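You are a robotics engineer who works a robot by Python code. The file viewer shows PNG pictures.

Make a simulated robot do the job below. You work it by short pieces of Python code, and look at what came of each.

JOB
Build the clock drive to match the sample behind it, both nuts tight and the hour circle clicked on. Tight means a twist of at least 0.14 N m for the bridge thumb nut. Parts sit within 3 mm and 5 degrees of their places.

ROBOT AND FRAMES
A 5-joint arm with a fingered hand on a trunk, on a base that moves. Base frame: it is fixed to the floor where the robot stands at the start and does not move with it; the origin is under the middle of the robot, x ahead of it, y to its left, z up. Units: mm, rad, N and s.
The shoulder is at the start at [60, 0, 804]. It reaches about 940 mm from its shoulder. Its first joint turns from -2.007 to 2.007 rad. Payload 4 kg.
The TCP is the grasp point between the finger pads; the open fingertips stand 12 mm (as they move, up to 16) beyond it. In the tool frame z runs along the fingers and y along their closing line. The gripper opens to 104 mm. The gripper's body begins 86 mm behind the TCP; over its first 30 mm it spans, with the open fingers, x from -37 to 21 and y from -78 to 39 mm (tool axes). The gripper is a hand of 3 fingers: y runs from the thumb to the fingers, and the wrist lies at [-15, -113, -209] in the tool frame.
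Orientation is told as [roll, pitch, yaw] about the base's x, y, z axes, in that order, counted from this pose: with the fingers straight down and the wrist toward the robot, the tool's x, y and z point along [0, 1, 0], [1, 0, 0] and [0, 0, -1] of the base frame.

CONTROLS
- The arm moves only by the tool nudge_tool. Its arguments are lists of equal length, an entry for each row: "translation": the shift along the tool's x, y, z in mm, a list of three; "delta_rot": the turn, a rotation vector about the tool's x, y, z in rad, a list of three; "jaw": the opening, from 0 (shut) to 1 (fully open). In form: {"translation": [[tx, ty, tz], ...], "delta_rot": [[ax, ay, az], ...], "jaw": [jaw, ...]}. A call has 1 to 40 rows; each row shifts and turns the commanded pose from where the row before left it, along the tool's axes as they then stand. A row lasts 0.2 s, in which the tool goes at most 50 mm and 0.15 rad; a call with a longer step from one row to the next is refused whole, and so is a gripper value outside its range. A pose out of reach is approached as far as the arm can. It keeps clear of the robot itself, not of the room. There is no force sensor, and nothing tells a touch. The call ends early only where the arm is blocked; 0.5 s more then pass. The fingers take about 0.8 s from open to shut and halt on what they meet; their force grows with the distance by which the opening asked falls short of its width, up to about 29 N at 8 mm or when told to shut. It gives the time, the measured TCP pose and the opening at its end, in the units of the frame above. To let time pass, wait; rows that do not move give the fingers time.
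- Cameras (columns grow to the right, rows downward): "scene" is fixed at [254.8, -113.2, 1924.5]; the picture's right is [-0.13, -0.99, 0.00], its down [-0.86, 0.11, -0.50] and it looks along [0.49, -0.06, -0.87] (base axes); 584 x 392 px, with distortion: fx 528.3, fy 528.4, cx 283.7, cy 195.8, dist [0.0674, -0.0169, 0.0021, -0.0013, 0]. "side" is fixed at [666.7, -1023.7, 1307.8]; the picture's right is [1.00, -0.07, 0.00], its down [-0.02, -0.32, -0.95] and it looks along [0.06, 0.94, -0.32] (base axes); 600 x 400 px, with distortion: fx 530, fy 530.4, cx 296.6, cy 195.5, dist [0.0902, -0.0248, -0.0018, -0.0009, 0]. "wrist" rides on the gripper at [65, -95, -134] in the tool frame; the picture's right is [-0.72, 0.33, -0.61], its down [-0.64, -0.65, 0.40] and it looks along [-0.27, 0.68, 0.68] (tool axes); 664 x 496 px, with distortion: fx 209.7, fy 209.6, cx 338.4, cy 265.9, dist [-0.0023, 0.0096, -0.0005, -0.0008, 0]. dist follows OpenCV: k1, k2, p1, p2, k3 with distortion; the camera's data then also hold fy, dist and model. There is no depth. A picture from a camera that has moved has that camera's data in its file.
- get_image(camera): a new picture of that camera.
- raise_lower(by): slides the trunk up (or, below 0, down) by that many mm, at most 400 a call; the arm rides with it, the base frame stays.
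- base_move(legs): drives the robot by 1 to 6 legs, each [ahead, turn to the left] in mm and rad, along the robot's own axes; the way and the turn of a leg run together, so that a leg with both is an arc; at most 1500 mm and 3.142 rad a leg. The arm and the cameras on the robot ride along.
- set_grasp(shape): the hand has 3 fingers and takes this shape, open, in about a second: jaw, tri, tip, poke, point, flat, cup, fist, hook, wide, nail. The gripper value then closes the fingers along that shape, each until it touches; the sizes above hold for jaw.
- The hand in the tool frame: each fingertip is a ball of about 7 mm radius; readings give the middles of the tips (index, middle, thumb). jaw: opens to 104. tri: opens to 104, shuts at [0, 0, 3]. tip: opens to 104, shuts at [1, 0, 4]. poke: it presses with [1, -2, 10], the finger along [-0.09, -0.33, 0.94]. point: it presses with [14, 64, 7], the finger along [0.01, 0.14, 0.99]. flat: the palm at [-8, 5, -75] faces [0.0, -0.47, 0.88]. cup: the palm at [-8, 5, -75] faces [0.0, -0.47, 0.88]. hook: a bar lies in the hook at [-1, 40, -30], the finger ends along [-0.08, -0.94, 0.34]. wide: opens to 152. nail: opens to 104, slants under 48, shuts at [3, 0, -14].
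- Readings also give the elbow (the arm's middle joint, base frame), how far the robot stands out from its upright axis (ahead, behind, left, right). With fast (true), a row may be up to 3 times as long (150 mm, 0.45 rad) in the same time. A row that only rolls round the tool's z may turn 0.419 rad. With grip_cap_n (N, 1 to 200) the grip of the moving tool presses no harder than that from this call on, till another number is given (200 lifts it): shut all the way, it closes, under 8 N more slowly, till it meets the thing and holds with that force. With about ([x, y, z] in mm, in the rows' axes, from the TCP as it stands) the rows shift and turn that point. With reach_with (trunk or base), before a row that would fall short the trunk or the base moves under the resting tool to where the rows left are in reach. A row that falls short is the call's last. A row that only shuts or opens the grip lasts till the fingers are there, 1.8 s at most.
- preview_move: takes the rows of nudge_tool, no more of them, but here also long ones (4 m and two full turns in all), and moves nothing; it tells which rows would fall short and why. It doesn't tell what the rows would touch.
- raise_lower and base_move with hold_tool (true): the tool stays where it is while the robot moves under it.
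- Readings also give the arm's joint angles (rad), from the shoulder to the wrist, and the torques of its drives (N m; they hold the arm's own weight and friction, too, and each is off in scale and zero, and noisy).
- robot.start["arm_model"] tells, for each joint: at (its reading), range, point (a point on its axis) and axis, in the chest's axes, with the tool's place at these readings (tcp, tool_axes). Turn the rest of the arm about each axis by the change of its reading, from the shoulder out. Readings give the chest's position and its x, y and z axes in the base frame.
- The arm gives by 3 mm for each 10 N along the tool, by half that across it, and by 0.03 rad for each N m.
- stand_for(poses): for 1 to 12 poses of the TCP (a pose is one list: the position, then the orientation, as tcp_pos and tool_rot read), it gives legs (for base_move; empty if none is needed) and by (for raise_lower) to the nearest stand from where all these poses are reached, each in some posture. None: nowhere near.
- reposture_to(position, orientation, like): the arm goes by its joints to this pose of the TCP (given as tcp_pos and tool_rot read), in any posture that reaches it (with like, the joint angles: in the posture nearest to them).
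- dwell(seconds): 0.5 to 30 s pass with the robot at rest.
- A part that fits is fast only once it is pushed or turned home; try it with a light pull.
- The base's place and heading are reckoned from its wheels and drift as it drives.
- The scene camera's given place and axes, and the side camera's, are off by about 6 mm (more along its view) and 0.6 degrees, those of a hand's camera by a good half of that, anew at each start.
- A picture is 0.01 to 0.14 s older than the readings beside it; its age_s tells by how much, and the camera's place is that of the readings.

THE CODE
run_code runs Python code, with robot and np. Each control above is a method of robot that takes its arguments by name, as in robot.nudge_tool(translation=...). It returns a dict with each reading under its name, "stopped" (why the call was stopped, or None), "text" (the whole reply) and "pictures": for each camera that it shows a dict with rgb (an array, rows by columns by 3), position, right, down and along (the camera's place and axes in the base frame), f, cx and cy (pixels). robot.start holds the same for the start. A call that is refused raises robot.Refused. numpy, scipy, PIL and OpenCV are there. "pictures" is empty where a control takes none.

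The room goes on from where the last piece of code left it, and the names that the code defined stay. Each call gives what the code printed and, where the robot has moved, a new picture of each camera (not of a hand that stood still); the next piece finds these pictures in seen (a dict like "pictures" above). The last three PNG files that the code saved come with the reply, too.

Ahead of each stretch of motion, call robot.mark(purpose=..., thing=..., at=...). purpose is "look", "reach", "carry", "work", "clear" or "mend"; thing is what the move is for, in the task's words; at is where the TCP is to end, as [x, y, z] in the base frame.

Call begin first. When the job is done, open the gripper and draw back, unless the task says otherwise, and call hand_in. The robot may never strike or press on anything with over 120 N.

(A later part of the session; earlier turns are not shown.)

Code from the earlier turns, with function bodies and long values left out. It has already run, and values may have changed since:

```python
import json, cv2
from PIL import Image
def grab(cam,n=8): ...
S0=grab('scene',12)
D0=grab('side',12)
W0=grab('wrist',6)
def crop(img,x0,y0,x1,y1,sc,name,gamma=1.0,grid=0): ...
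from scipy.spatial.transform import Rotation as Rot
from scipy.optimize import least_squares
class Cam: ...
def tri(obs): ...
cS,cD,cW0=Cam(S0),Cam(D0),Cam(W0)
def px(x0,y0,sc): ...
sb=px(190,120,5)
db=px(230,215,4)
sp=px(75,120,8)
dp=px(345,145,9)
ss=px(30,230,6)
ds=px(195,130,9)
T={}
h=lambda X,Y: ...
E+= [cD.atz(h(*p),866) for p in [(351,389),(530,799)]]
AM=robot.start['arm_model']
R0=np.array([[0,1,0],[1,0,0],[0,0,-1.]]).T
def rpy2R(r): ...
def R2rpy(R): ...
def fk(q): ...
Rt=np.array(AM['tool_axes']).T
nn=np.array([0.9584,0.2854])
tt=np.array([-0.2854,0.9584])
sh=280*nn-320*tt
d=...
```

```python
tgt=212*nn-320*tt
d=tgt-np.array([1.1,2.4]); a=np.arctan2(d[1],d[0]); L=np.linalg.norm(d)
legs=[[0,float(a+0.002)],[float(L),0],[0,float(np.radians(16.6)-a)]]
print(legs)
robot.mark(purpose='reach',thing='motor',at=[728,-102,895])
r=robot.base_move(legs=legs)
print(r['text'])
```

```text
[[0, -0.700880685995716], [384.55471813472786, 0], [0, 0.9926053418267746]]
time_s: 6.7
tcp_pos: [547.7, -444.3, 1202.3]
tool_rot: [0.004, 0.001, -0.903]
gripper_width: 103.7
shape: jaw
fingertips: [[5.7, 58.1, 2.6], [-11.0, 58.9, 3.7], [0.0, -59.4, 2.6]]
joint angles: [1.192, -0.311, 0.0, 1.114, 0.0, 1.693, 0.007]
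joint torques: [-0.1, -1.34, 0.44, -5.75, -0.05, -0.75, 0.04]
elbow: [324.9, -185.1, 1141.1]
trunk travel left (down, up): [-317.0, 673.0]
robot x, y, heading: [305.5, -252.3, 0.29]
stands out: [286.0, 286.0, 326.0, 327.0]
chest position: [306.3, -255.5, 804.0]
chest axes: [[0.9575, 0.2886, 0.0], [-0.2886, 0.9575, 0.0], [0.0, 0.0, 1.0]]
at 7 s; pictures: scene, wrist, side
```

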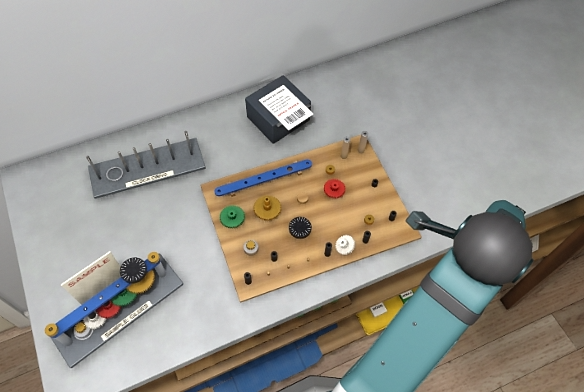

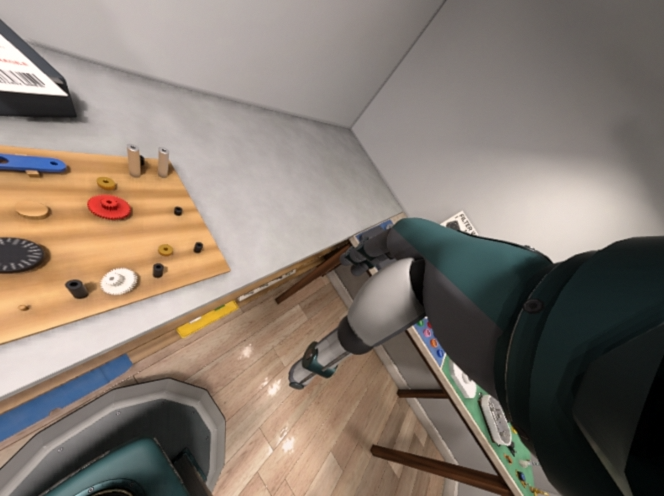

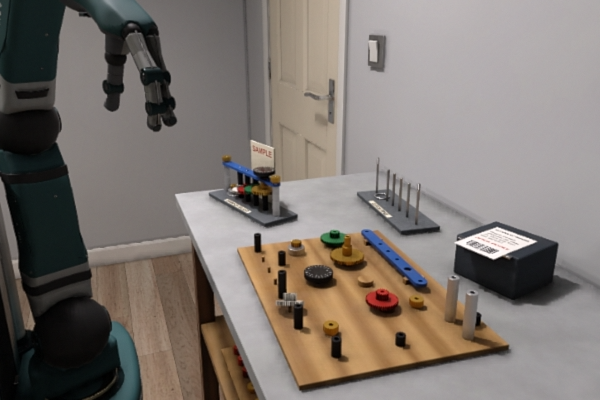

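```python
VIEWS=[]
ST={'r':r}
def meas(r=None):
    r=r or ST['r']; return np.array(r['tcp_pos'],float), rpy2R(r['tool_rot'])
def shoulder(r=None):
    r=r or ST['r']; return np.array(r['chest position'])+60*np.array(r['chest axes'][0])
CMD={'P':meas()[0],'R':meas()[1],'jaw':1.0,'sh':shoulder()}
WR=np.array([-15.0,-113.4,-209.3]); AX=np.array([0,0.602,0.7985])
def ori(P,tau=0.0,pitch=0.0):
    """feasible tool rotation at TCP P; tau = tilt about closing line, pitch = tilt about tool x"""
    Rl=R0@Rot.from_rotvec([pitch,0,0]).as_matrix()@Rot.from_rotvec([0,tau,0]).as_matrix()
    sh=CMD['sh']; yaw=np.arctan2(P[1]-sh[1],P[0]-sh[0])
    for i in range(12):
        R=Rot.from_euler('z',yaw).as_matrix()@Rl
        w=P+R@WR; a=R@AX
        e=np.arctan2(w[1]-sh[1],w[0]-sh[0])-np.arctan2(a[1],a[0]); e=(e+np.pi)%(2*np.pi)-np.pi
        rho=np.hypot(*(w-sh)[:2]); rp=np.hypot(*(P-sh)[:2])
        yaw+=e*rho/rp
    return Rot.from_euler('z',yaw).as_matrix()@Rl
def rows_for(poses,jaws):
    P,R=CMD['P'].copy(),CMD['R'].copy(); tr=[];dr=[]
    for Pn,Rn in poses:
        tr.append((R.T@(Pn-P)).tolist()); dr.append(Rot.from_matrix(R.T@Rn).as_rotvec().tolist()); P,R=Pn,Rn
    return dict(translation=tr,delta_rot=dr,jaw=[float(j) for j in jaws])
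def report(r):
    P,R=meas(r); e=Rot.from_matrix(CMD['R'].T@R).as_rotvec()
    print('t',r['time_s'],'tcp',P,'err',P-CMD['P'],'rot err(deg)',np.degrees(e),'w',r['gripper_width'],'stop',r['stopped'])
def send(poses,jaws,quiet=False,**kw):
    r=robot.nudge_tool(**rows_for(poses,jaws),**kw)
    CMD['P'],CMD['R']=np.array(poses[-1][0],float),poses[-1][1]; CMD['jaw']=jaws[-1]; ST['r']=r
    if not quiet or r['stopped']: report(r)
    if r['stopped']: print(r['text'])
    return r
def path(pts,step=40,rnd=25,ease=True):
    pts=[CMD['P']]+[np.array(p,float) for p in pts]
    dense=[pts[0]]
    for i in range(1,len(pts)-1):
        a,b,c=pts[i-1],pts[i],pts[i+1]
        k=min(rnd,np.linalg.norm(b-a)/2,np.linalg.norm(c-b)/2)
        p0=b+(a-b)/np.linalg.norm(a-b)*k; p2=b+(c-b)/np.linalg.norm(c-b)*k
        for u in np.linspace(0,1,9): dense.append((1-u)**2*p0+2*u*(1-u)*b+u*u*p2)
    dense.append(pts[-1]); dense=np.array(dense)
    s=np.r_[0,np.cumsum(np.linalg.norm(np.diff(dense,axis=0),axis=1))]; L=s[-1]
    n=max(1,int(np.ceil(L/step)))
    if ease and n>=2:
        w=np.r_[0.35,0.7,np.ones(max(0,int(np.ceil(L/step-1.9)))),0.6,0.25]
    else: w=np.ones(n)
    u=np.cumsum(w)/w.sum()*L
    return [np.array([np.interp(x,s,dense[:,j]) for j in range(3)]) for x in u]
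def go(pts,jaw=None,step=40,rnd=25,tau=0.0,ease=True,preview=False,**kw):
    if np.ndim(pts[0])==0: pts=[pts]
    ps=path(pts,step,rnd,ease); j0=CMD['jaw']; j1=j0 if jaw is None else jaw
    t0=CMD.get('tau',0.0); n=len(ps)
    poses=[(p,ori(p,t0+(tau-t0)*(i+1)/n)) for i,p in enumerate(ps)]
    jaws=[j0+(j1-j0)*min(1,(i+1)/max(1,0.7*n)) for i in range(n)]
    if preview: return robot.preview_move(**rows_for(poses,jaws))
    CMD['tau']=tau
    return send(poses,jaws,**kw)
def snap(name,cams=('wrist',),n=2):
    v={'name':name,'r':ST['r']}; v['P'],v['R']=meas()
    for c in cams: v[c]=grab(c,n)
    VIEWS.append(v); V[name]=v; return v
V={}
snap('b0',('wrist','side','scene'))
print(np.degrees(R2rpy(ori(CMD['P']))),np.degrees(ST['r']['tool_rot']))
print(go([[660,-330,1130]],preview=True)['text'])
go([[660,-330,1130]],step=35)
snap('b1',('wrist','side','scene'))
print(ST['r']['text'])
```

```text
[  0.     0.   -51.36] [  0.23   0.06 -51.74]
would fall short: row 1, 2, 3, 4, 6 (row 1: joint 2 at its end (1 is at the shoulder); short by 7.0 mm and 0.017 rad; the last pose is in reach with the trunk moved by -100.0 mm; with reach_with the robot looks for a place from which the rows are in reach)
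fingertips at the last pose, as now bent (base frame): [[717.0, -344.0, 1127.0], [712.0, -360.0, 1126.0], [605.0, -310.0, 1128.0]]
t 7.3 tcp [ 551.8 -441.3 1201.2] err [-108.2 -111.3   71.2] rot err(deg) [-0.05  0.17 31.  ] w 103.7 stop None
time_s: 7.3
tcp_pos: [551.8, -441.3, 1201.2]
tool_rot: [0.003, 0.0, -0.89]
gripper_width: 103.7
shape: jaw
fingertips: [[5.7, 58.1, 2.6], [-11.0, 58.9, 3.7], [0.0, -59.4, 2.6]]
joint angles: [1.18, -0.312, 0.0, 1.121, 0.0, 1.688, 0.007]
joint torques: [-0.34, -1.94, 0.27, -5.79, -0.01, -0.74, 0.02]
elbow: [321.3, -186.2, 1138.4]
out of reach, approached as far as the arm can: row 1 (row 1: joint 2 at its end (1 is at the shoulder); short by 8.0 mm and 0.017 rad)
joints allow a turn about the tool's z of: [0.0, 0.0]
trunk travel left (down, up): [-317.0, 673.0]
robot x, y, heading: [305.5, -252.3, 0.29]
stands out: [286.0, 286.0, 326.0, 326.0]
chest position: [306.3, -255.5, 804.0]
chest axes: [[0.9575, 0.2884, 0.0], [-0.2884, 0.9575, -0.0001], [0.0, 0.0001, 1.0]]
at 7 s; pictures: scene, wrist, side
```

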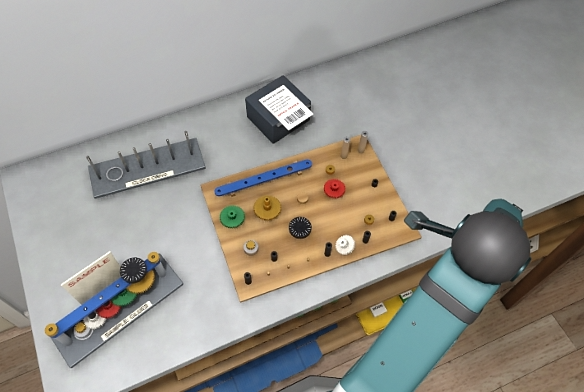

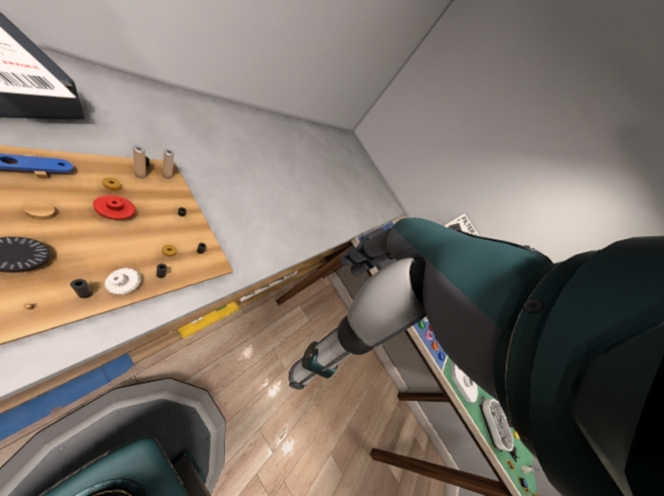

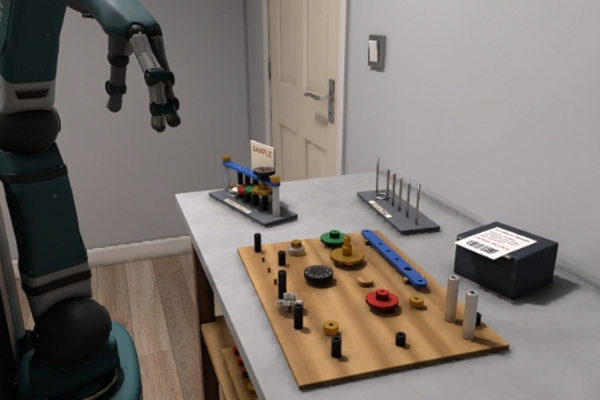

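```python
def sync():
    CMD['P'],CMD['R']=meas(); CMD['sh']=shoulder()
sync()
L1,L2=341.4,356.6
def ikq(P,R,sh=None):
    sh=shoulder() if sh is None else sh
    w=P+R@WR-sh; rho=np.hypot(w[0],w[1]); d=np.hypot(rho,w[2]); el=np.arctan2(w[2],rho)
    al=np.arccos(np.clip((L1*L1+d*d-L2*L2)/(2*L1*d),-1,1)); be=np.arccos(np.clip((d*d-L1*L1-L2*L2)/(2*L1*L2),-1,1))
    return np.pi/2-el-al,be,d
print(ikq(*meas()))
_send=send
def send(poses,jaws,check=True,**kw):
    if check:
        pv=robot.preview_move(**rows_for(poses,jaws))
        if 'would fall short: row' in pv['text']:
            print('PREVIEW:',pv['text']); raise RuntimeError('preview short')
    r=_send(poses,jaws,**kw)
    if 'out of reach' in r['text']: print(r['text'])
    return r
pts=[[660,-450,1175],[765,-375,1130]]
print([np.round(ikq(p,ori(p)),2) for p in path(pts,35,60)])
pv=go(pts,step=35,rnd=60,preview=True); print(pv)
```

```text
(np.float64(-0.2003327218096349), np.float64(0.904071514877), np.float64(627.9278085074648))
[array([ -0.19,   0.91, 627.66]), array([ -0.16,   0.91, 627.4 ]), array([ -0.12,   0.9 , 628.03]), array([ -0.08,   0.9 , 628.31]), array([ -0.05,   0.91, 627.15]), array([ -0.03,   0.93, 624.51]), array([ -0.01,   0.95, 621.41]), array([  0.01,   0.96, 619.42]), array([  0.02,   0.96, 618.83]), array([  0.03,   0.96, 618.72])]
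{'stopped': None, 'text': 'every row is in reach\nfingertips at the last pose, as now bent (base frame): [[820.0, -391.0, 1128.0], [815.0, -407.0, 1127.0], [708.0, -355.0, 1129.0]]', 'every row is in reach': '', 'fingertips at the last pose, as now bent (base frame)': [[820.0, -391.0, 1128.0], [815.0, -407.0, 1127.0], [708.0, -355.0, 1129.0]], 'pictures': {}}
at 7 s; pictures: scene, wrist, side
```

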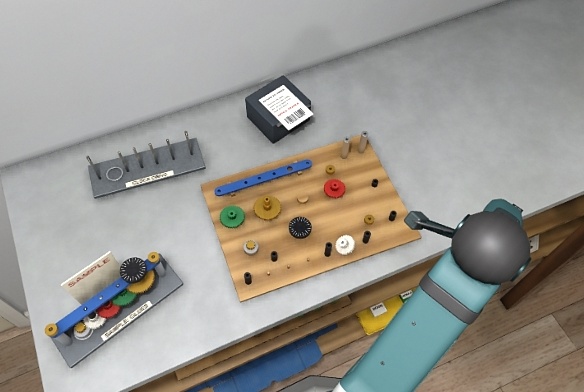

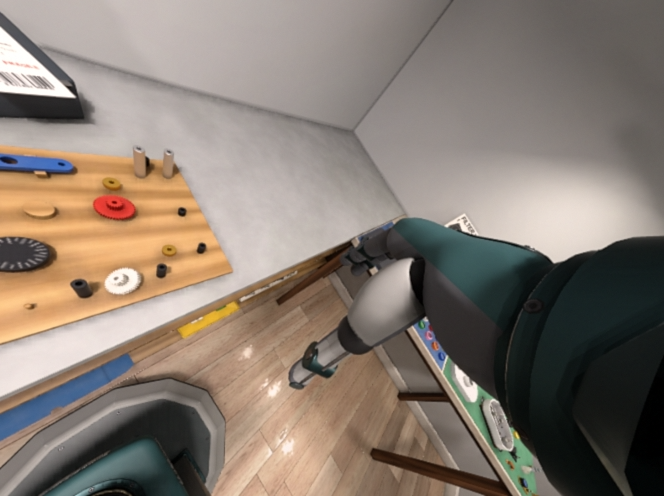

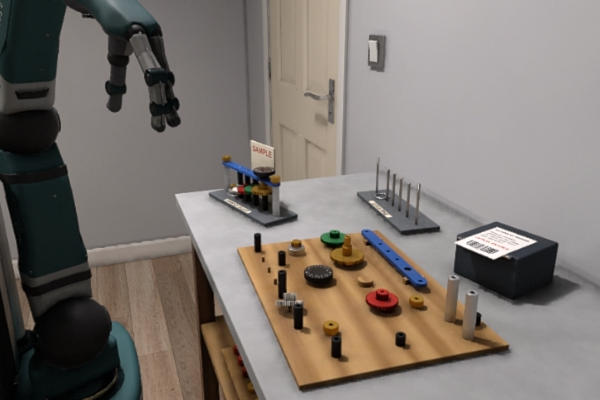

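```python
def ikq(P,R,sh=None):
    sh=shoulder() if sh is None else sh
    w=P+R@WR-sh; rho=np.hypot(w[0],w[1]); d=np.hypot(rho,w[2]); el=np.arctan2(w[2],rho)
    al=np.arccos(np.clip((L1*L1+d*d-L2*L2)/(2*L1*d),-1,1)); be=np.arccos(np.clip((d*d-L1*L1-L2*L2)/(2*L1*L2),-1,1))
    return np.pi/2-el-al-0.111,be+0.217,d
pts=[[680,-440,1165],[790,-320,1090]]
go(pts,step=38,rnd=70)
print(ST['r']['text'])
snap('b2',('wrist','side','scene'))
```

```text
t 10.0 tcp [ 787.6 -320.6 1089.4] err [-2.4 -0.6 -0.6] rot err(deg) [ 0.23 -0.11 -0.01] w 103.7 stop None
time_s: 10.0
tcp_pos: [787.6, -320.6, 1089.4]
tool_rot: [-0.002, 0.004, -0.224]
gripper_width: 103.7
shape: jaw
fingertips: [[5.7, 58.1, 2.6], [-11.0, 58.9, 3.7], [0.0, -59.4, 2.6]]
joint angles: [0.518, -0.12, 0.0, 1.351, 0.0, 1.269, -0.003]
joint torques: [-0.44, -6.99, 0.33, -7.38, -0.05, -0.84, 0.1]
elbow: [362.3, -238.2, 1144.0]
joints allow a turn about the tool's z of: [0.0, 0.0]
trunk travel left (down, up): [-317.0, 673.0]
robot x, y, heading: [305.5, -252.3, 0.29]
stands out: [507.0, 286.0, 326.0, 326.0]
chest position: [306.2, -255.5, 804.0]
chest axes: [[0.9575, 0.2884, 0.0002], [-0.2884, 0.9575, -0.0001], [-0.0002, 0.0001, 1.0]]
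at 10 s; pictures: scene, wrist, side
```

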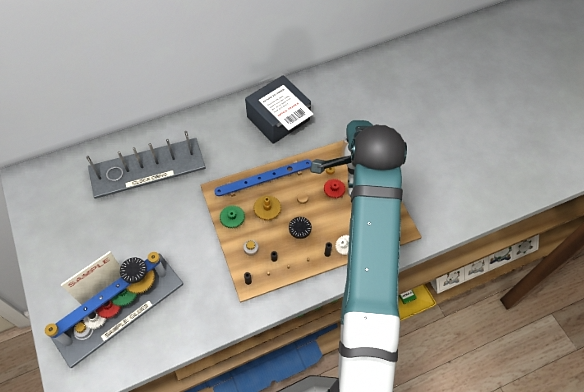

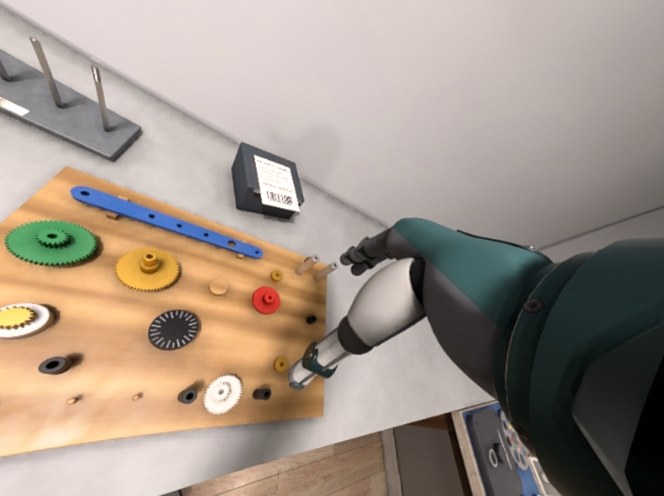

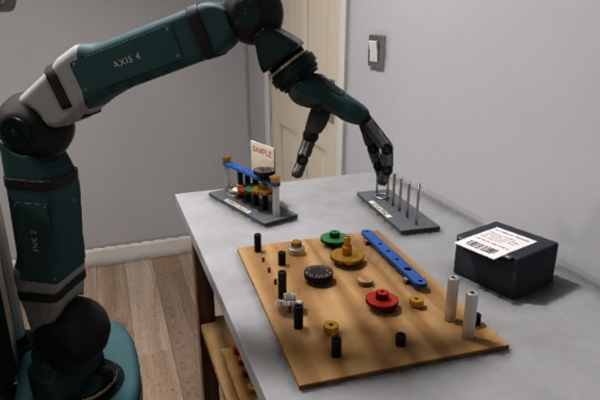

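```python
crop(V['b2']['side']['avg'],260,40,420,210,6,'a.png',0.6)
print(robot.raise_lower(by=400,hold_tool=True)['text'])
r=robot.raise_lower(by=115,hold_tool=True); ST['r']=r
print(r['text'])
sync()
snap('b3',('wrist','side','scene'))
```

```text
time_s: 16.5
tcp_pos: [789.2, -318.9, 1088.7]
tool_rot: [-0.002, 0.002, -0.224]
gripper_width: 103.7
shape: jaw
fingertips: [[5.7, 58.1, 2.6], [-11.0, 58.9, 3.7], [0.0, -59.4, 2.6]]
joint angles: [0.518, 0.052, 0.0, 2.361, 0.0, 0.084, -0.002]
joint torques: [-0.09, -9.15, 0.2, -6.84, -0.05, -0.65, 0.0]
elbow: [416.3, -249.8, 1539.4]
trunk travel left (down, up): [-717.0, 273.0]
robot x, y, heading: [305.5, -252.3, 0.29]
stands out: [508.0, 286.0, 326.0, 326.0]
chest position: [307.3, -255.9, 1202.7]
chest axes: [[0.9575, 0.2884, 0.0], [-0.2884, 0.9575, -0.0001], [-0.0001, 0.0001, 1.0]]
time_s: 18.8
tcp_pos: [788.9, -319.9, 1089.1]
tool_rot: [-0.002, 0.004, -0.224]
gripper_width: 103.7
shape: jaw
fingertips: [[5.7, 58.1, 2.6], [-11.0, 58.9, 3.7], [0.0, -59.4, 2.6]]
joint angles: [0.517, 0.386, 0.0, 2.407, 0.0, -0.293, -0.002]
joint torques: [0.01, -12.35, 0.26, -4.28, -0.06, -0.64, 0.03]
elbow: [524.5, -274.5, 1616.9]
trunk travel left (down, up): [-832.0, 158.0]
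robot x, y, heading: [305.5, -252.3, 0.29]
stands out: [508.0, 286.0, 326.0, 326.0]
chest position: [307.7, -255.6, 1318.6]
chest axes: [[0.9575, 0.2884, 0.0], [-0.2884, 0.9575, 0.0], [0.0, 0.0, 1.0]]
at 19 s; pictures: scene, wrist, side, a.png
```

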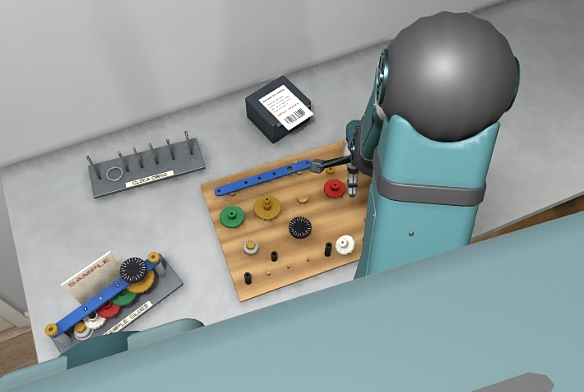

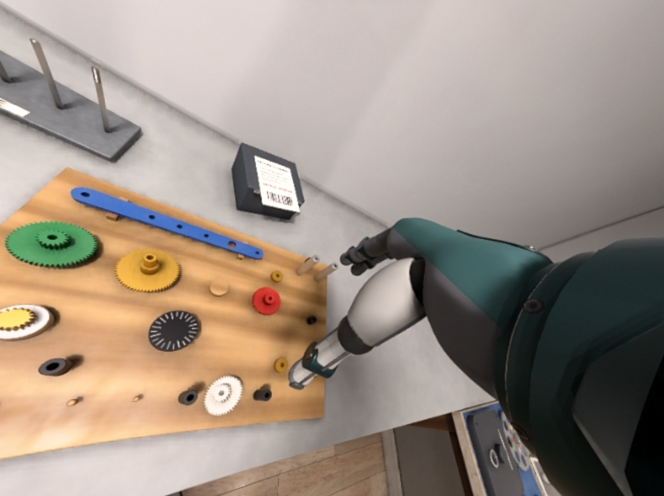

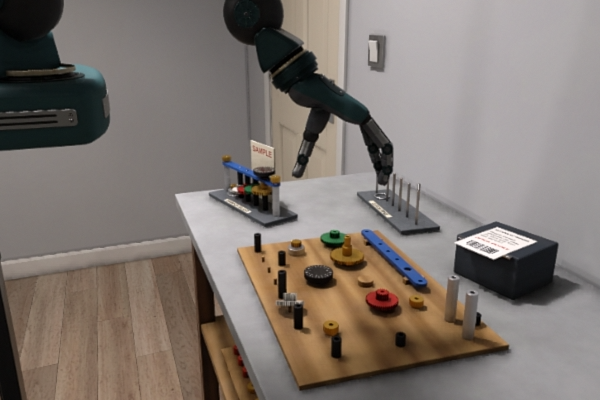

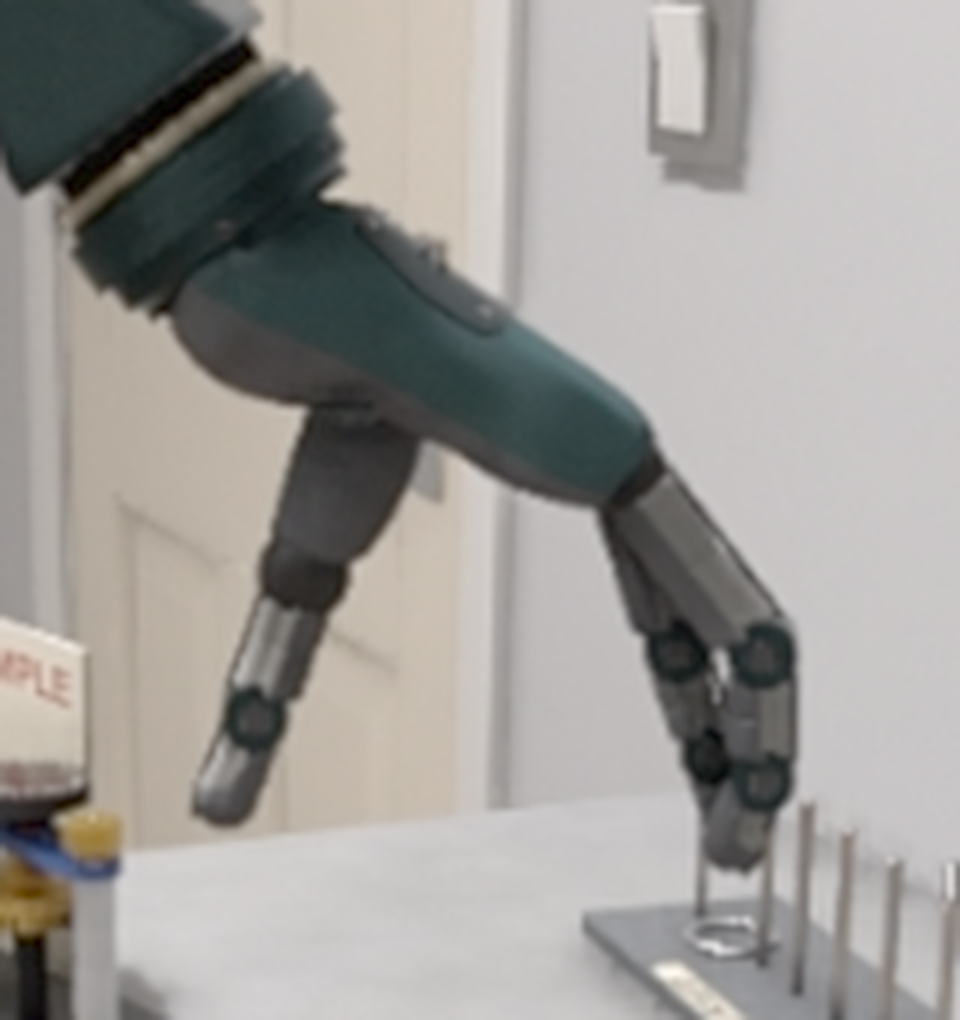

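```python
def overlay(img,box,sc,name,pts=None,curves=None,gamma=0.8,grid=10,labels=None):
    x0,y0,x1,y1=[int(b) for b in box]; H,W=img.shape[:2]; x0=max(x0,0);y0=max(y0,0);x1=min(x1,W);y1=min(y1,H)
    a=crop(img,x0,y0,x1,y1,sc,None,gamma,grid)
    f=lambda p:(int(round(((p[0]-x0+0.5)*sc-0.5)*8)),int(round(((p[1]-y0+0.5)*sc-0.5)*8)))
    if pts is not None:
        for i,p in enumerate(pts):
            if np.all(np.abs(p)<5000):
                cv2.circle(a,f(p),14,(255,0,255),-1,cv2.LINE_AA,3)
                if labels: cv2.putText(a,labels[i],(f(p)[0]//8+4,f(p)[1]//8-4),0,0.4,(0,255,255),1)
    if curves is not None:
        for c in curves:
            col=(0,255,0)
            if isinstance(c,tuple): c,col=c
            cv2.polylines(a,[np.array([f(p) for p in c],np.int32)],False,col,1,cv2.LINE_AA,3)
    if name: Image.fromarray(a).save(name)
    return a
v=V['b3']; c=Cam(v['wrist'])
ks=[k for k in T if k[0]!='s' or k.startswith('sp')]
overlay(v['wrist']['avg'],(0,140,340,440),4,'a.png',[c.proj(T[k]) for k in ks],labels=ks,grid=20)
tips=np.array(v['r']['fingertips'])
overlay(v['wrist']['avg'],(270,210,430,410),6,'b.png',[c.proj(v['P']+v['R']@t) for t in tips],gamma=0.6)
for n in ['b0','b1','b2','b3']:
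    v=V[n]; c=Cam(v['wrist']); print(v['R'].T@(c.C-v['P']),(c.R@v['R']).round(4).tolist())
```

```text
[  64.58  -95.71 -134.75] [[-0.7199, 0.324, -0.6138], [-0.6396, -0.6533, 0.4052], [-0.2697, 0.6843, 0.6775]]
[  64.42  -95.88 -133.81] [[-0.7206, 0.3255, -0.6122], [-0.6396, -0.6529, 0.4058], [-0.2676, 0.6839, 0.6787]]
[  65.82  -94.46 -133.76] [[-0.7192, 0.3258, -0.6137], [-0.6405, -0.6531, 0.404], [-0.2691, 0.6836, 0.6784]]
[  64.71  -94.83 -134.45] [[-0.7199, 0.3257, -0.6129], [-0.6404, -0.6521, 0.4057], [-0.2675, 0.6846, 0.678]]
at 19 s; pictures: a.png, b.png
```

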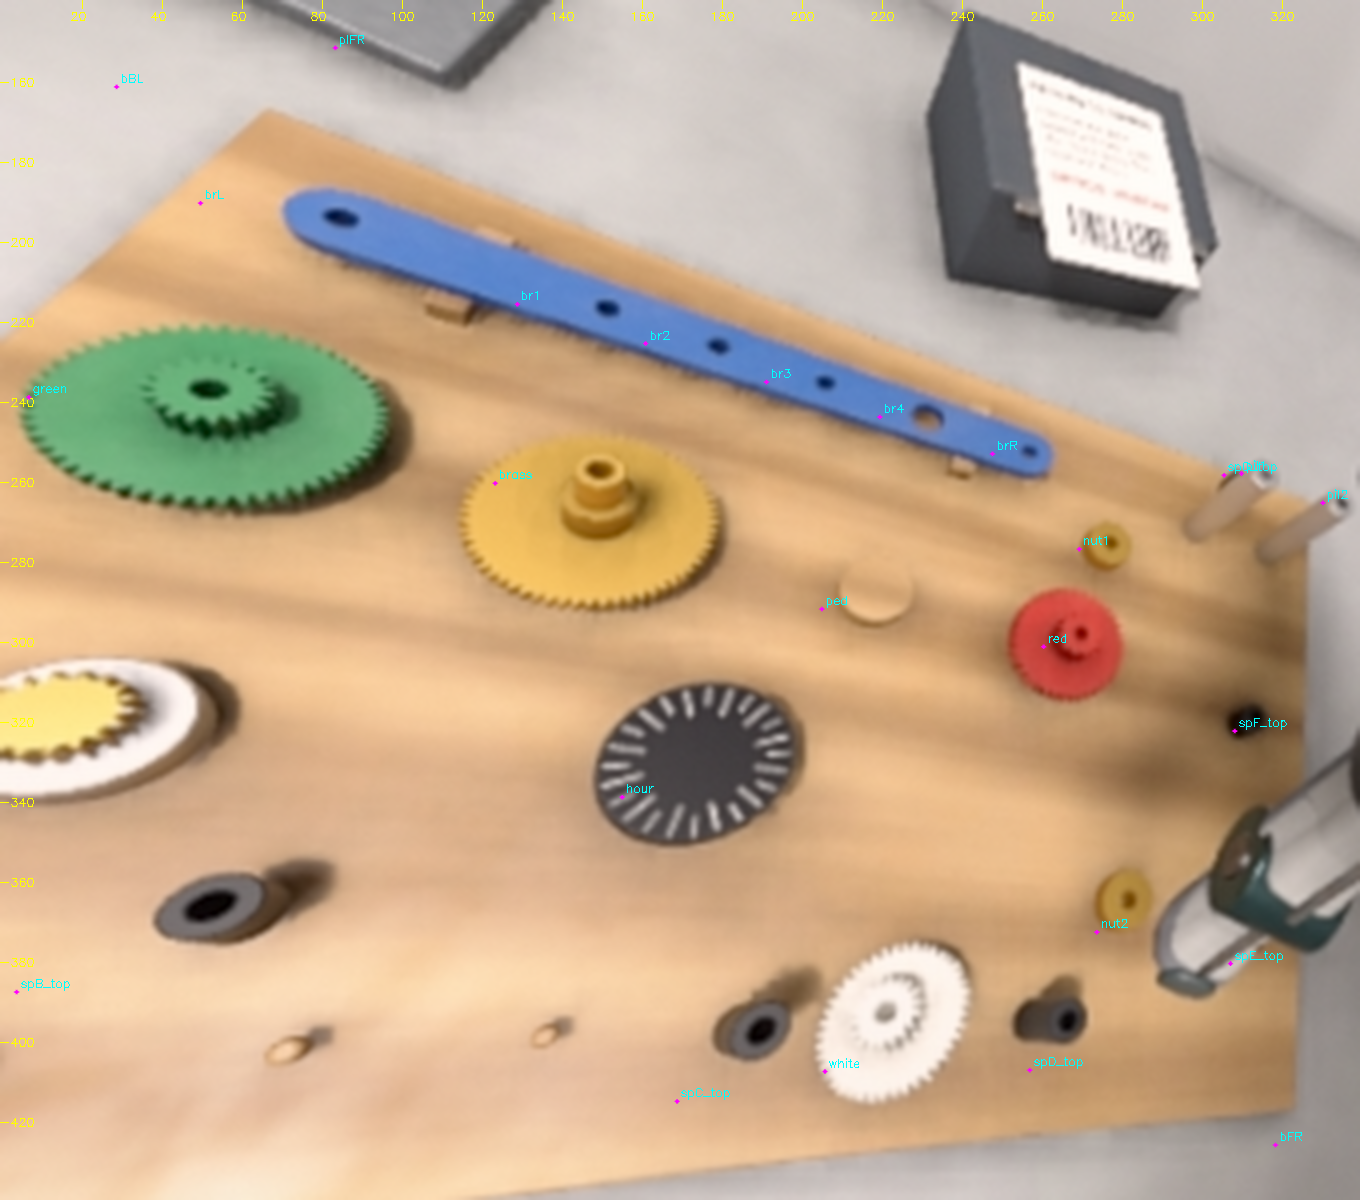

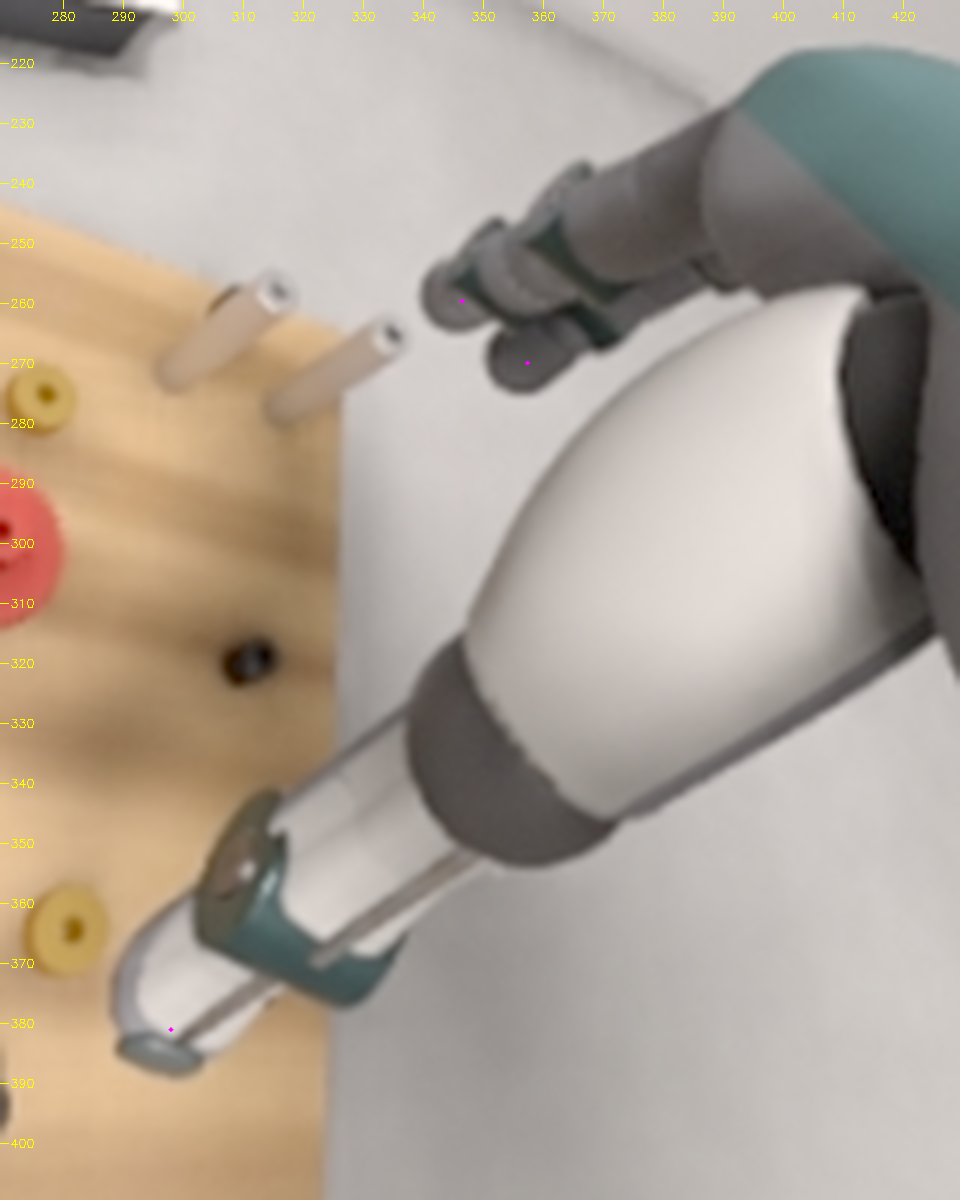

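```python
crop(V['b1']['wrist']['avg'],0,130,250,330,5,'a.png',0.85,grid=10)
crop(V['b3']['wrist']['avg'],0,20,160,180,7,'b.png',0.85,grid=10)
```

```text
at 19 s; pictures: a.png, b.png
```

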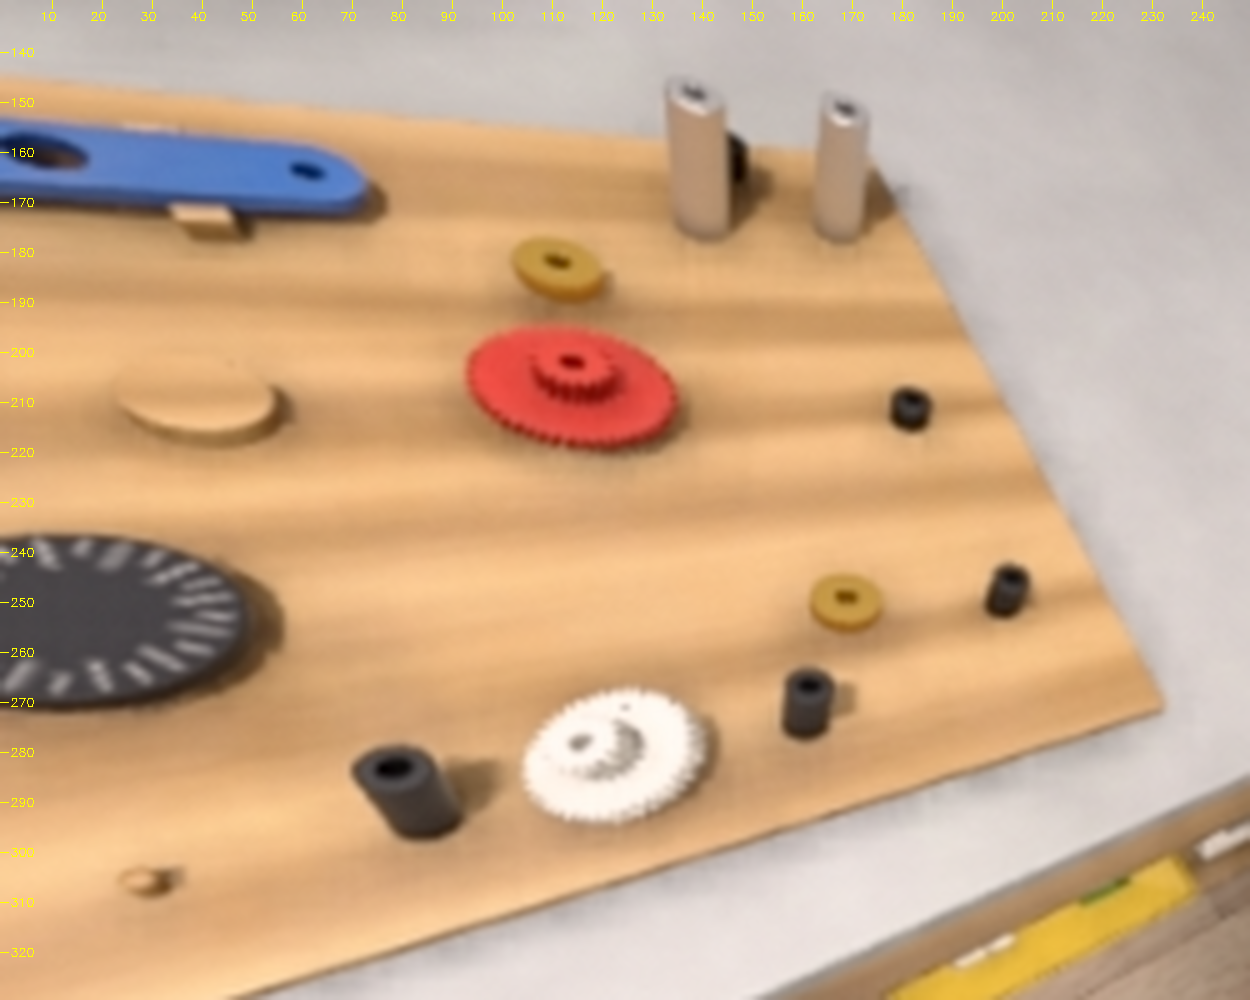

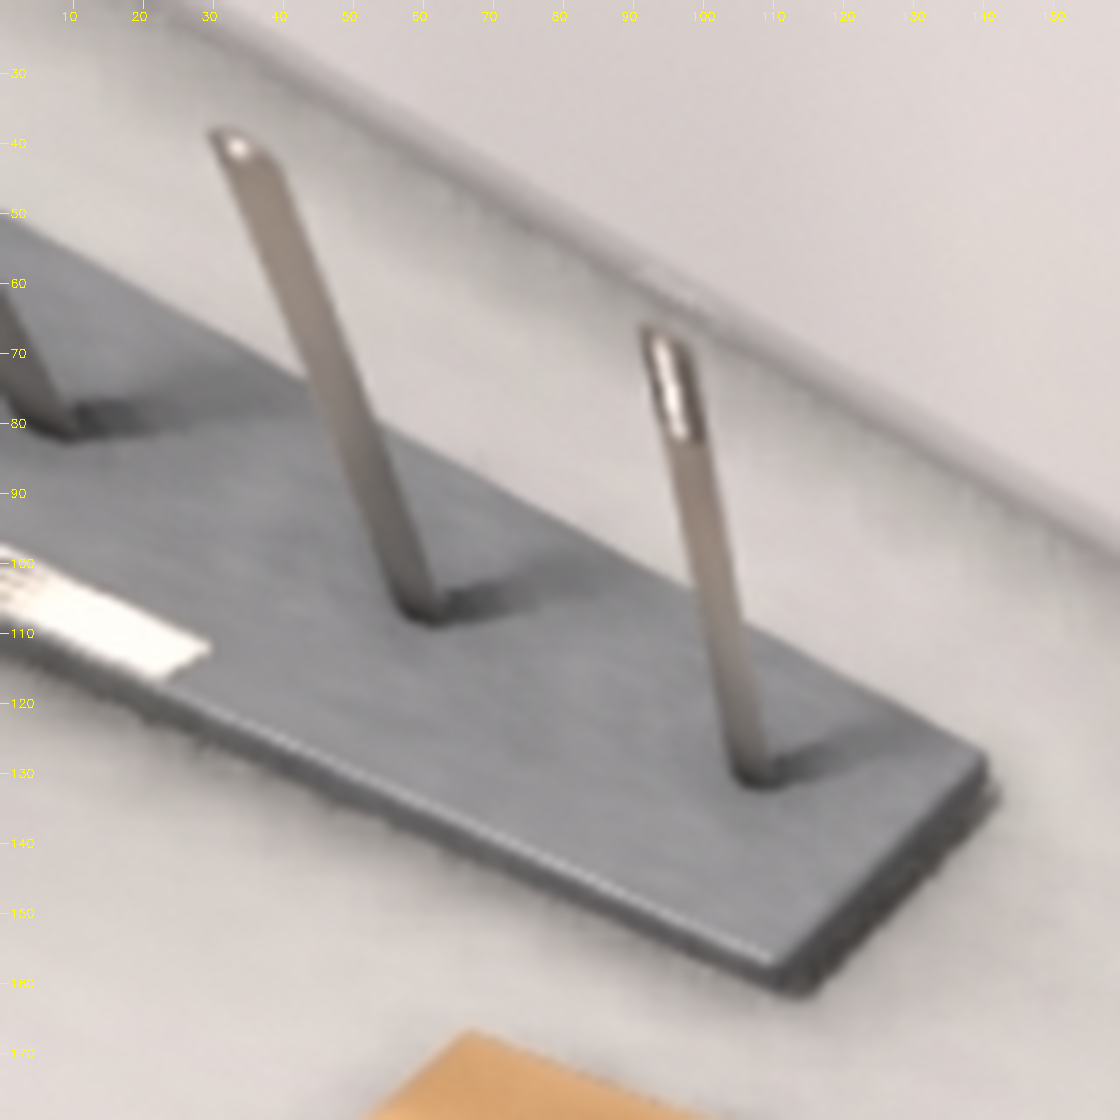

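```python
from scipy.sparse import lil_matrix
OBS={'scene':{k:a for k,(a,b) in pts_.items()} if False else None}
p_=dict()
p_src={
'bFL':(sb(252,908),db(28,134)),'bFR':(sb(1156,585),db(279,686)),'bBL':(sb(53,327),db(590,62)),
'spA_top':(sb(287,771),db(110,78)),'spB_top':(sb(421,666),db(207,149)),'spC_top':(sb(694,622),db(208,227)),
'spD_top':(sb(888,565),db(274,360)),'spE_top':(sb(1017,464),db(425,494)),'spF_top':(sb(927,305),db(682,477)),
'pil1':(sb(784,97),db(895,249)),'pil2':(sb(874,67),db(968,311)),
'nut1':(sb(702,244),db(746,334)),'nut2':(sb(897,494),db(404,438)),
'red':(sb(724,326),db(609,306)),'green':(sb(208,467),db(419,68)),'brass':(sb(384,397),db(470,87)),
'motor':(sb(303,622),db(264,107)),'hour':(sb(551,533),db(354,229)),'white':(sb(763,612),db(239,314)),
'brL':(sb(145,354),db(546,65)),'br1':(sb(279,313),db(600,116)),'br2':(sb(347,291),db(632,144)),'br3':(sb(421,268),db(668,177)),'br4':(sb(499,242),db(710,215)),'brR':(sb(588,215),db(762,264)),
'ped':(sb(565,393),db(542,258)),
'p0t':(sp(101,294),dp(299,116)),'p1t':(sp(354,260),dp(393,226)),'p2t':(sp(472,226),dp(445,261)),'p3t':(sp(599,194),dp(508,302)),'p4t':(sp(739,161),dp(575,346)),'p5t':(sp(887,96),dp(667,350)),
'p0b':(sp(200,467),dp(286,428)),'p1b':(sp(423,407),dp(379,500)),'p2b':(sp(537,377),dp(431,543)),'p3b':(sp(657,345),dp(490,590)),'p4b':(sp(789,311),dp(560,646)),'p5b':(sp(934,272),dp(642,712)),
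'plFL':(sp(152,612),dp(108,428)),'plFR':(sp(1043,372),dp(505,780)),'plBR':(sp(972,145),dp(853,732)),
'ring':(sp(317,430),dp(332,460)),
'snL':(ss(125,595),ds(286,240)),'snR':(ss(739,160),ds(724,422)),'shour':(ss(620,235),ds(622,358)),'sFL':(ss(243,820),ds(125,568)),'sFR':(ss(918,315),ds(628,852)),
'sh1':(ss(331,471),ds(405,335)),'sh2':(ss(427,406),ds(466,363)),
}
OBS={'scene':{k:a for k,(a,b) in p_src.items()},'side':{k:b for k,(a,b) in p_src.items()}}
f=px(0,130,5)
OBS['b1']={'brR':f(307,171),'pil1':f(694,93),'pil2':f(844,108),'nut1':f(557,261),'red':f(572,361),'spF_top':f(912,399),'nut2':f(846,596),'spE_top':f(1011,576),'spD_top':f(809,685),'white':f(580,742),'spC_top':f(393,767),'bFR':f(1164,706)}
f=px(0,140,4); g=px(270,210,6); g2=px(0,20,7)
OBS['b3']={'brL':f(340,217),'br1':f(607,308),'br2':f(718,346),'br3':f(825,383),'br4':f(927,417),'brR':f(1029,451),'green':f(208,389),'brass':f(599,470),'nut1':g(46,394),'red':f(1080,633),'nut2':g(73,930),
 'spB_top':f(209,906),'spC_top':f(761,1031),'spD_top':f(1067,1020),'white':f(884,1012),'pil1':g(277,291),'pil2':g(391,335),'bBL':g2(468,1030),'p5t':g2(667,336),'p5b':g2(750,775),'p4b':g2(421,613),'p4t':g2(240,146),'plFR':g2(775,966),'plBR':g2(988,757),'spF_top':g(258,657)}
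TOBS=[((5.7,58.1,2.6),g(454,295)),((-11,58.9,3.7),g(522,357))]
KW,DW=cW0.K,cW0.dist
HE={}
def he_nominal():
    Cs=[];Rs=[]
    for v in VIEWS:
        if 'wrist' in v:
            c=Cam(v['wrist']); Cs.append(v['R'].T@(c.C-v['P'])); Rs.append(c.R@v['R'])
    HE['C0']=np.mean(Cs,0); u,_,vt=np.linalg.svd(np.mean(Rs,0)); HE['R0']=u@vt
he_nominal()
def toolpose(v):
    """mean of the tcp reading and the camera's reading"""
    c=Cam(v['wrist']); R2=HE['R0'].T@c.R; R2=R2.T
    R=v['R']@Rot.from_rotvec(0.5*Rot.from_matrix(v['R'].T@R2).as_rotvec()).as_matrix()
    return 0.5*(v['P']+c.C-R@HE['C0']),R
def hecam(he): return Cam(C=HE['C0'],R=HE['R0'],K=KW,dist=DW).adj(he)
def vpose(v,dp=None):
    P,R=toolpose(v)
    if dp is None: dp=v.get('dp',np.zeros(6))
    return P+dp[:3],Rot.from_rotvec(dp[3:]).as_matrix()@R
def wcam(v,he=None,dp=None):
    hc=hecam(CAL['he'] if he is None else he); P,R=vpose(v,dp)
    return Cam(C=P+R@hc.C,R=hc.R@R.T,K=KW,dist=DW)
CAL={'he':np.zeros(6),'scene':np.zeros(6),'side':np.zeros(6)}
def bundle(verbose=True,sp_=0.5,sr_=0.001):
    vs=[k for k in OBS if k not in('scene','side')]
    ks=[k for k in T if sum(k in o for o in OBS.values())>=2]
    x0=np.r_[CAL['he'],CAL['scene'],CAL['side'],np.concatenate([V[n].get('dp',np.zeros(6)) for n in vs]),np.concatenate([T[k] for k in ks])]
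    idx={k:i for i,k in enumerate(ks)}; o=18+6*len(vs)
    data={n:([idx[k] for k in OBS[n] if k in idx],np.array([OBS[n][k] for k in OBS[n] if k in idx])) for n in OBS}
    def res(x,parts=False):
        X=x[o:].reshape(-1,3); out={}
        for n,(ii,uv) in data.items():
            c=cS.adj(x[6:12]) if n=='scene' else cD.adj(x[12:18]) if n=='side' else wcam(V[n],x[:6],x[18+6*vs.index(n):24+6*vs.index(n)])
            out[n]=(c.proj(X[ii])-uv)
        hc=hecam(x[:6]); out['tips']=np.array([hc.proj(a)-b for a,b in TOBS])
        if parts: return out
        pr=[x[:3]/3,x[3:6]/0.006,x[6:9]/20,x[9:12]/0.02,x[12:15]/20,x[15:18]/0.02,(x[18:o].reshape(-1,6)/np.r_[[sp_]*3,[sr_]*3]).ravel()]
        return np.concatenate([e.ravel()/(0.4 if n=='tips' else 0.25) for n,e in out.items()]+pr)
    s=least_squares(res,x0,x_scale='jac',loss='soft_l1',f_scale=1.5)
    x=s.x; CAL['he'],CAL['scene'],CAL['side']=x[:6],x[6:12],x[12:18]
    for i,n in enumerate(vs): V[n]['dp']=x[18+6*i:24+6*i]
    for k in ks: T[k]=x[o+3*idx[k]:o+3*idx[k]+3]
    if verbose:
        for n in CAL: print(n,CAL[n][:3],np.degrees(CAL[n][3:]))
        for n,e in res(x,True).items():
            print(n,'rms',np.sqrt((e**2).mean()).round(2),(V[n]['dp'][:3],np.degrees(V[n]['dp'][3:])) if n in vs else '', [(ks[data[n][0][i]],e[i].round(1).tolist()) for i in range(len(e)) if np.abs(e[i]).max()>0.7] if n!='tips' else e.tolist())
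    return s
s=bundle()
for k in T: print(k,T[k])
```

```text
he [-1.2  -0.83 -1.57] [ 0.07 -0.09 -0.18]
scene [ 13.84 -10.     3.71] [ 0.32  0.18 -0.83]
side [ 13.83 -12.39  -8.38] [-0.11  0.48 -0.43]
scene rms 0.21  [('ped', [-0.1, -1.3])]
side rms 0.13  []
b1 rms 0.12 (array([0.01, 0.1 , 0.08]), array([ 0.02, -0.  , -0.02])) []
b3 rms 0.12 (array([-0.03, -0.09, -0.08]), array([-0.02, -0.01,  0.03])) []
tips rms 0.18  [[0.27754321116248093, -0.0024880922632632974], [-0.24078780553827528, -0.026780043524126995]]
bFL [631.59 -77.38 861.38]
bFR [ 722.24 -488.58  859.65]
bBL [926.33 -13.07 861.11]
spA_top [673.49 -99.07 899.04]
spB_top [ 715.77 -159.76  888.43]
spC_top [ 711.1  -276.22  908.79]
spD_top [ 730.4  -364.27  899.46]
spE_top [ 775.62 -434.15  888.4 ]
spF_top [ 867.34 -415.95  877.81]
pil1 [ 956.68 -361.47  932.34]
pil2 [ 966.34 -405.58  932.04]
nut1 [ 918.09 -319.94  875.58]
nut2 [ 775.58 -381.93  876.18]
red [ 863.79 -319.63  890.  ]
green [824.6  -79.   889.47]
brass [ 835.9  -160.    913.71]
motor [ 745.6  -112.64  886.67]
hour [ 775.86 -225.69  878.85]
white [ 721.59 -309.3   887.74]
brL [893.27 -55.81 878.44]
br1 [ 906.74 -118.93  878.19]
br2 [ 914.03 -151.39  878.13]
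br3 [ 921.61 -187.03  878.15]
br4 [ 930.2  -225.17  878.31]
brR [ 939.87 -268.61  877.56]
ped [ 852.98 -244.28  870.95]
p0t [974.06 215.92 957.28]
p1t [985.38 152.09 944.1 ]
p2t [991.5  119.67 944.33]
p3t [998.33  84.62 943.74]
p4t [1004.17   44.99  944.46]
p5t [1012.32    0.89  957.13]
p0b [974.49 217.12 866.47]
p1b [985.63 153.16 867.29]
p2b [991.61 120.14 866.9 ]
p3b [998.04  84.91 866.76]
p4b [1005.     45.68  866.02]
p5b [1013.01    2.26  866.24]
plFL [927.29 229.7  864.39]
plFR [973.12 -27.32 863.55]
plBR [1059.14  -12.06  864.83]
ring [980.21 183.12 868.86]
snL [599.41 264.47 957.93]
snR [714.87  79.55 958.1 ]
shour [691.09 116.2  964.53]
sFL [550.69 258.   865.72]
sFR [689.    38.14 863.18]
sh1 [633.52 209.76 945.29]
sh2 [650.31 180.97 945.4 ]
spG_top [ 978.7 -356.5  889. ]
at 19 s; pictures: none, as the robot has not moved
```

```python
cSa=lambda: cS.adj(CAL['scene']); cDa=lambda: cD.adj(CAL['side'])
T['spG_top']=cDa().atz(h(954,646),860)+[0,0,18]; print(T['spG_top'])
def tcp_for(X,off=(-2.5,0.5,0),tau=0.0):
    P=np.array(X,float)
    for i in range(4): P=np.array(X,float)-ori(P,tau)@np.array(off,float)
    return P
G=tcp_for([T['motor'][0],T['motor'][1],886])
robot.mark(purpose='reach',thing='motor',at=G.round().tolist())
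go([G+[0,0,105]],jaw=0.38,step=38)
print(ST['r']['text'])
v=snap('m1',('wrist','side','scene'))
c=wcam(v)
ks=list(T)
overlay(v['wrist']['avg'],(0,0,420,496),3,'a.png',[c.proj(T[k]) for k in ks if (T[k]-c.C)@c.R[2]>30],labels=[k for k in ks if (T[k]-c.C)@c.R[2]>30],grid=20)
```

```text
[ 994.76 -369.79  878.  ]
t 21.2 tcp [ 743.6 -112.5  992.1] err [-0.81 -2.12  1.1 ] rot err(deg) [-0.23  0.   -0.07] w 39.2 stop None
time_s: 21.2
tcp_pos: [743.6, -112.5, 992.1]
tool_rot: [0.0, -0.004, 0.289]
gripper_width: 39.2
shape: jaw
fingertips: [[6.5, 27.2, 4.0], [-11.6, 26.9, 4.2], [0.0, -28.0, 3.1]]
joint angles: [0.007, 0.695, 0.0, 2.442, 0.0, -0.644, -0.002]
joint torques: [-0.35, -13.17, 0.25, -1.86, -0.04, -0.75, 0.08]
elbow: [603.4, -167.4, 1553.5]
joints allow a turn about the tool's z of: [0.0, 0.0]
trunk travel left (down, up): [-832.0, 158.0]
robot x, y, heading: [305.5, -252.3, 0.29]
stands out: [523.0, 286.0, 326.0, 326.0]
chest position: [307.6, -255.6, 1318.5]
chest axes: [[0.9575, 0.2884, 0.0], [-0.2884, 0.9575, 0.0], [0.0, 0.0, 1.0]]
at 21 s; pictures: scene, wrist, side, a.png
```

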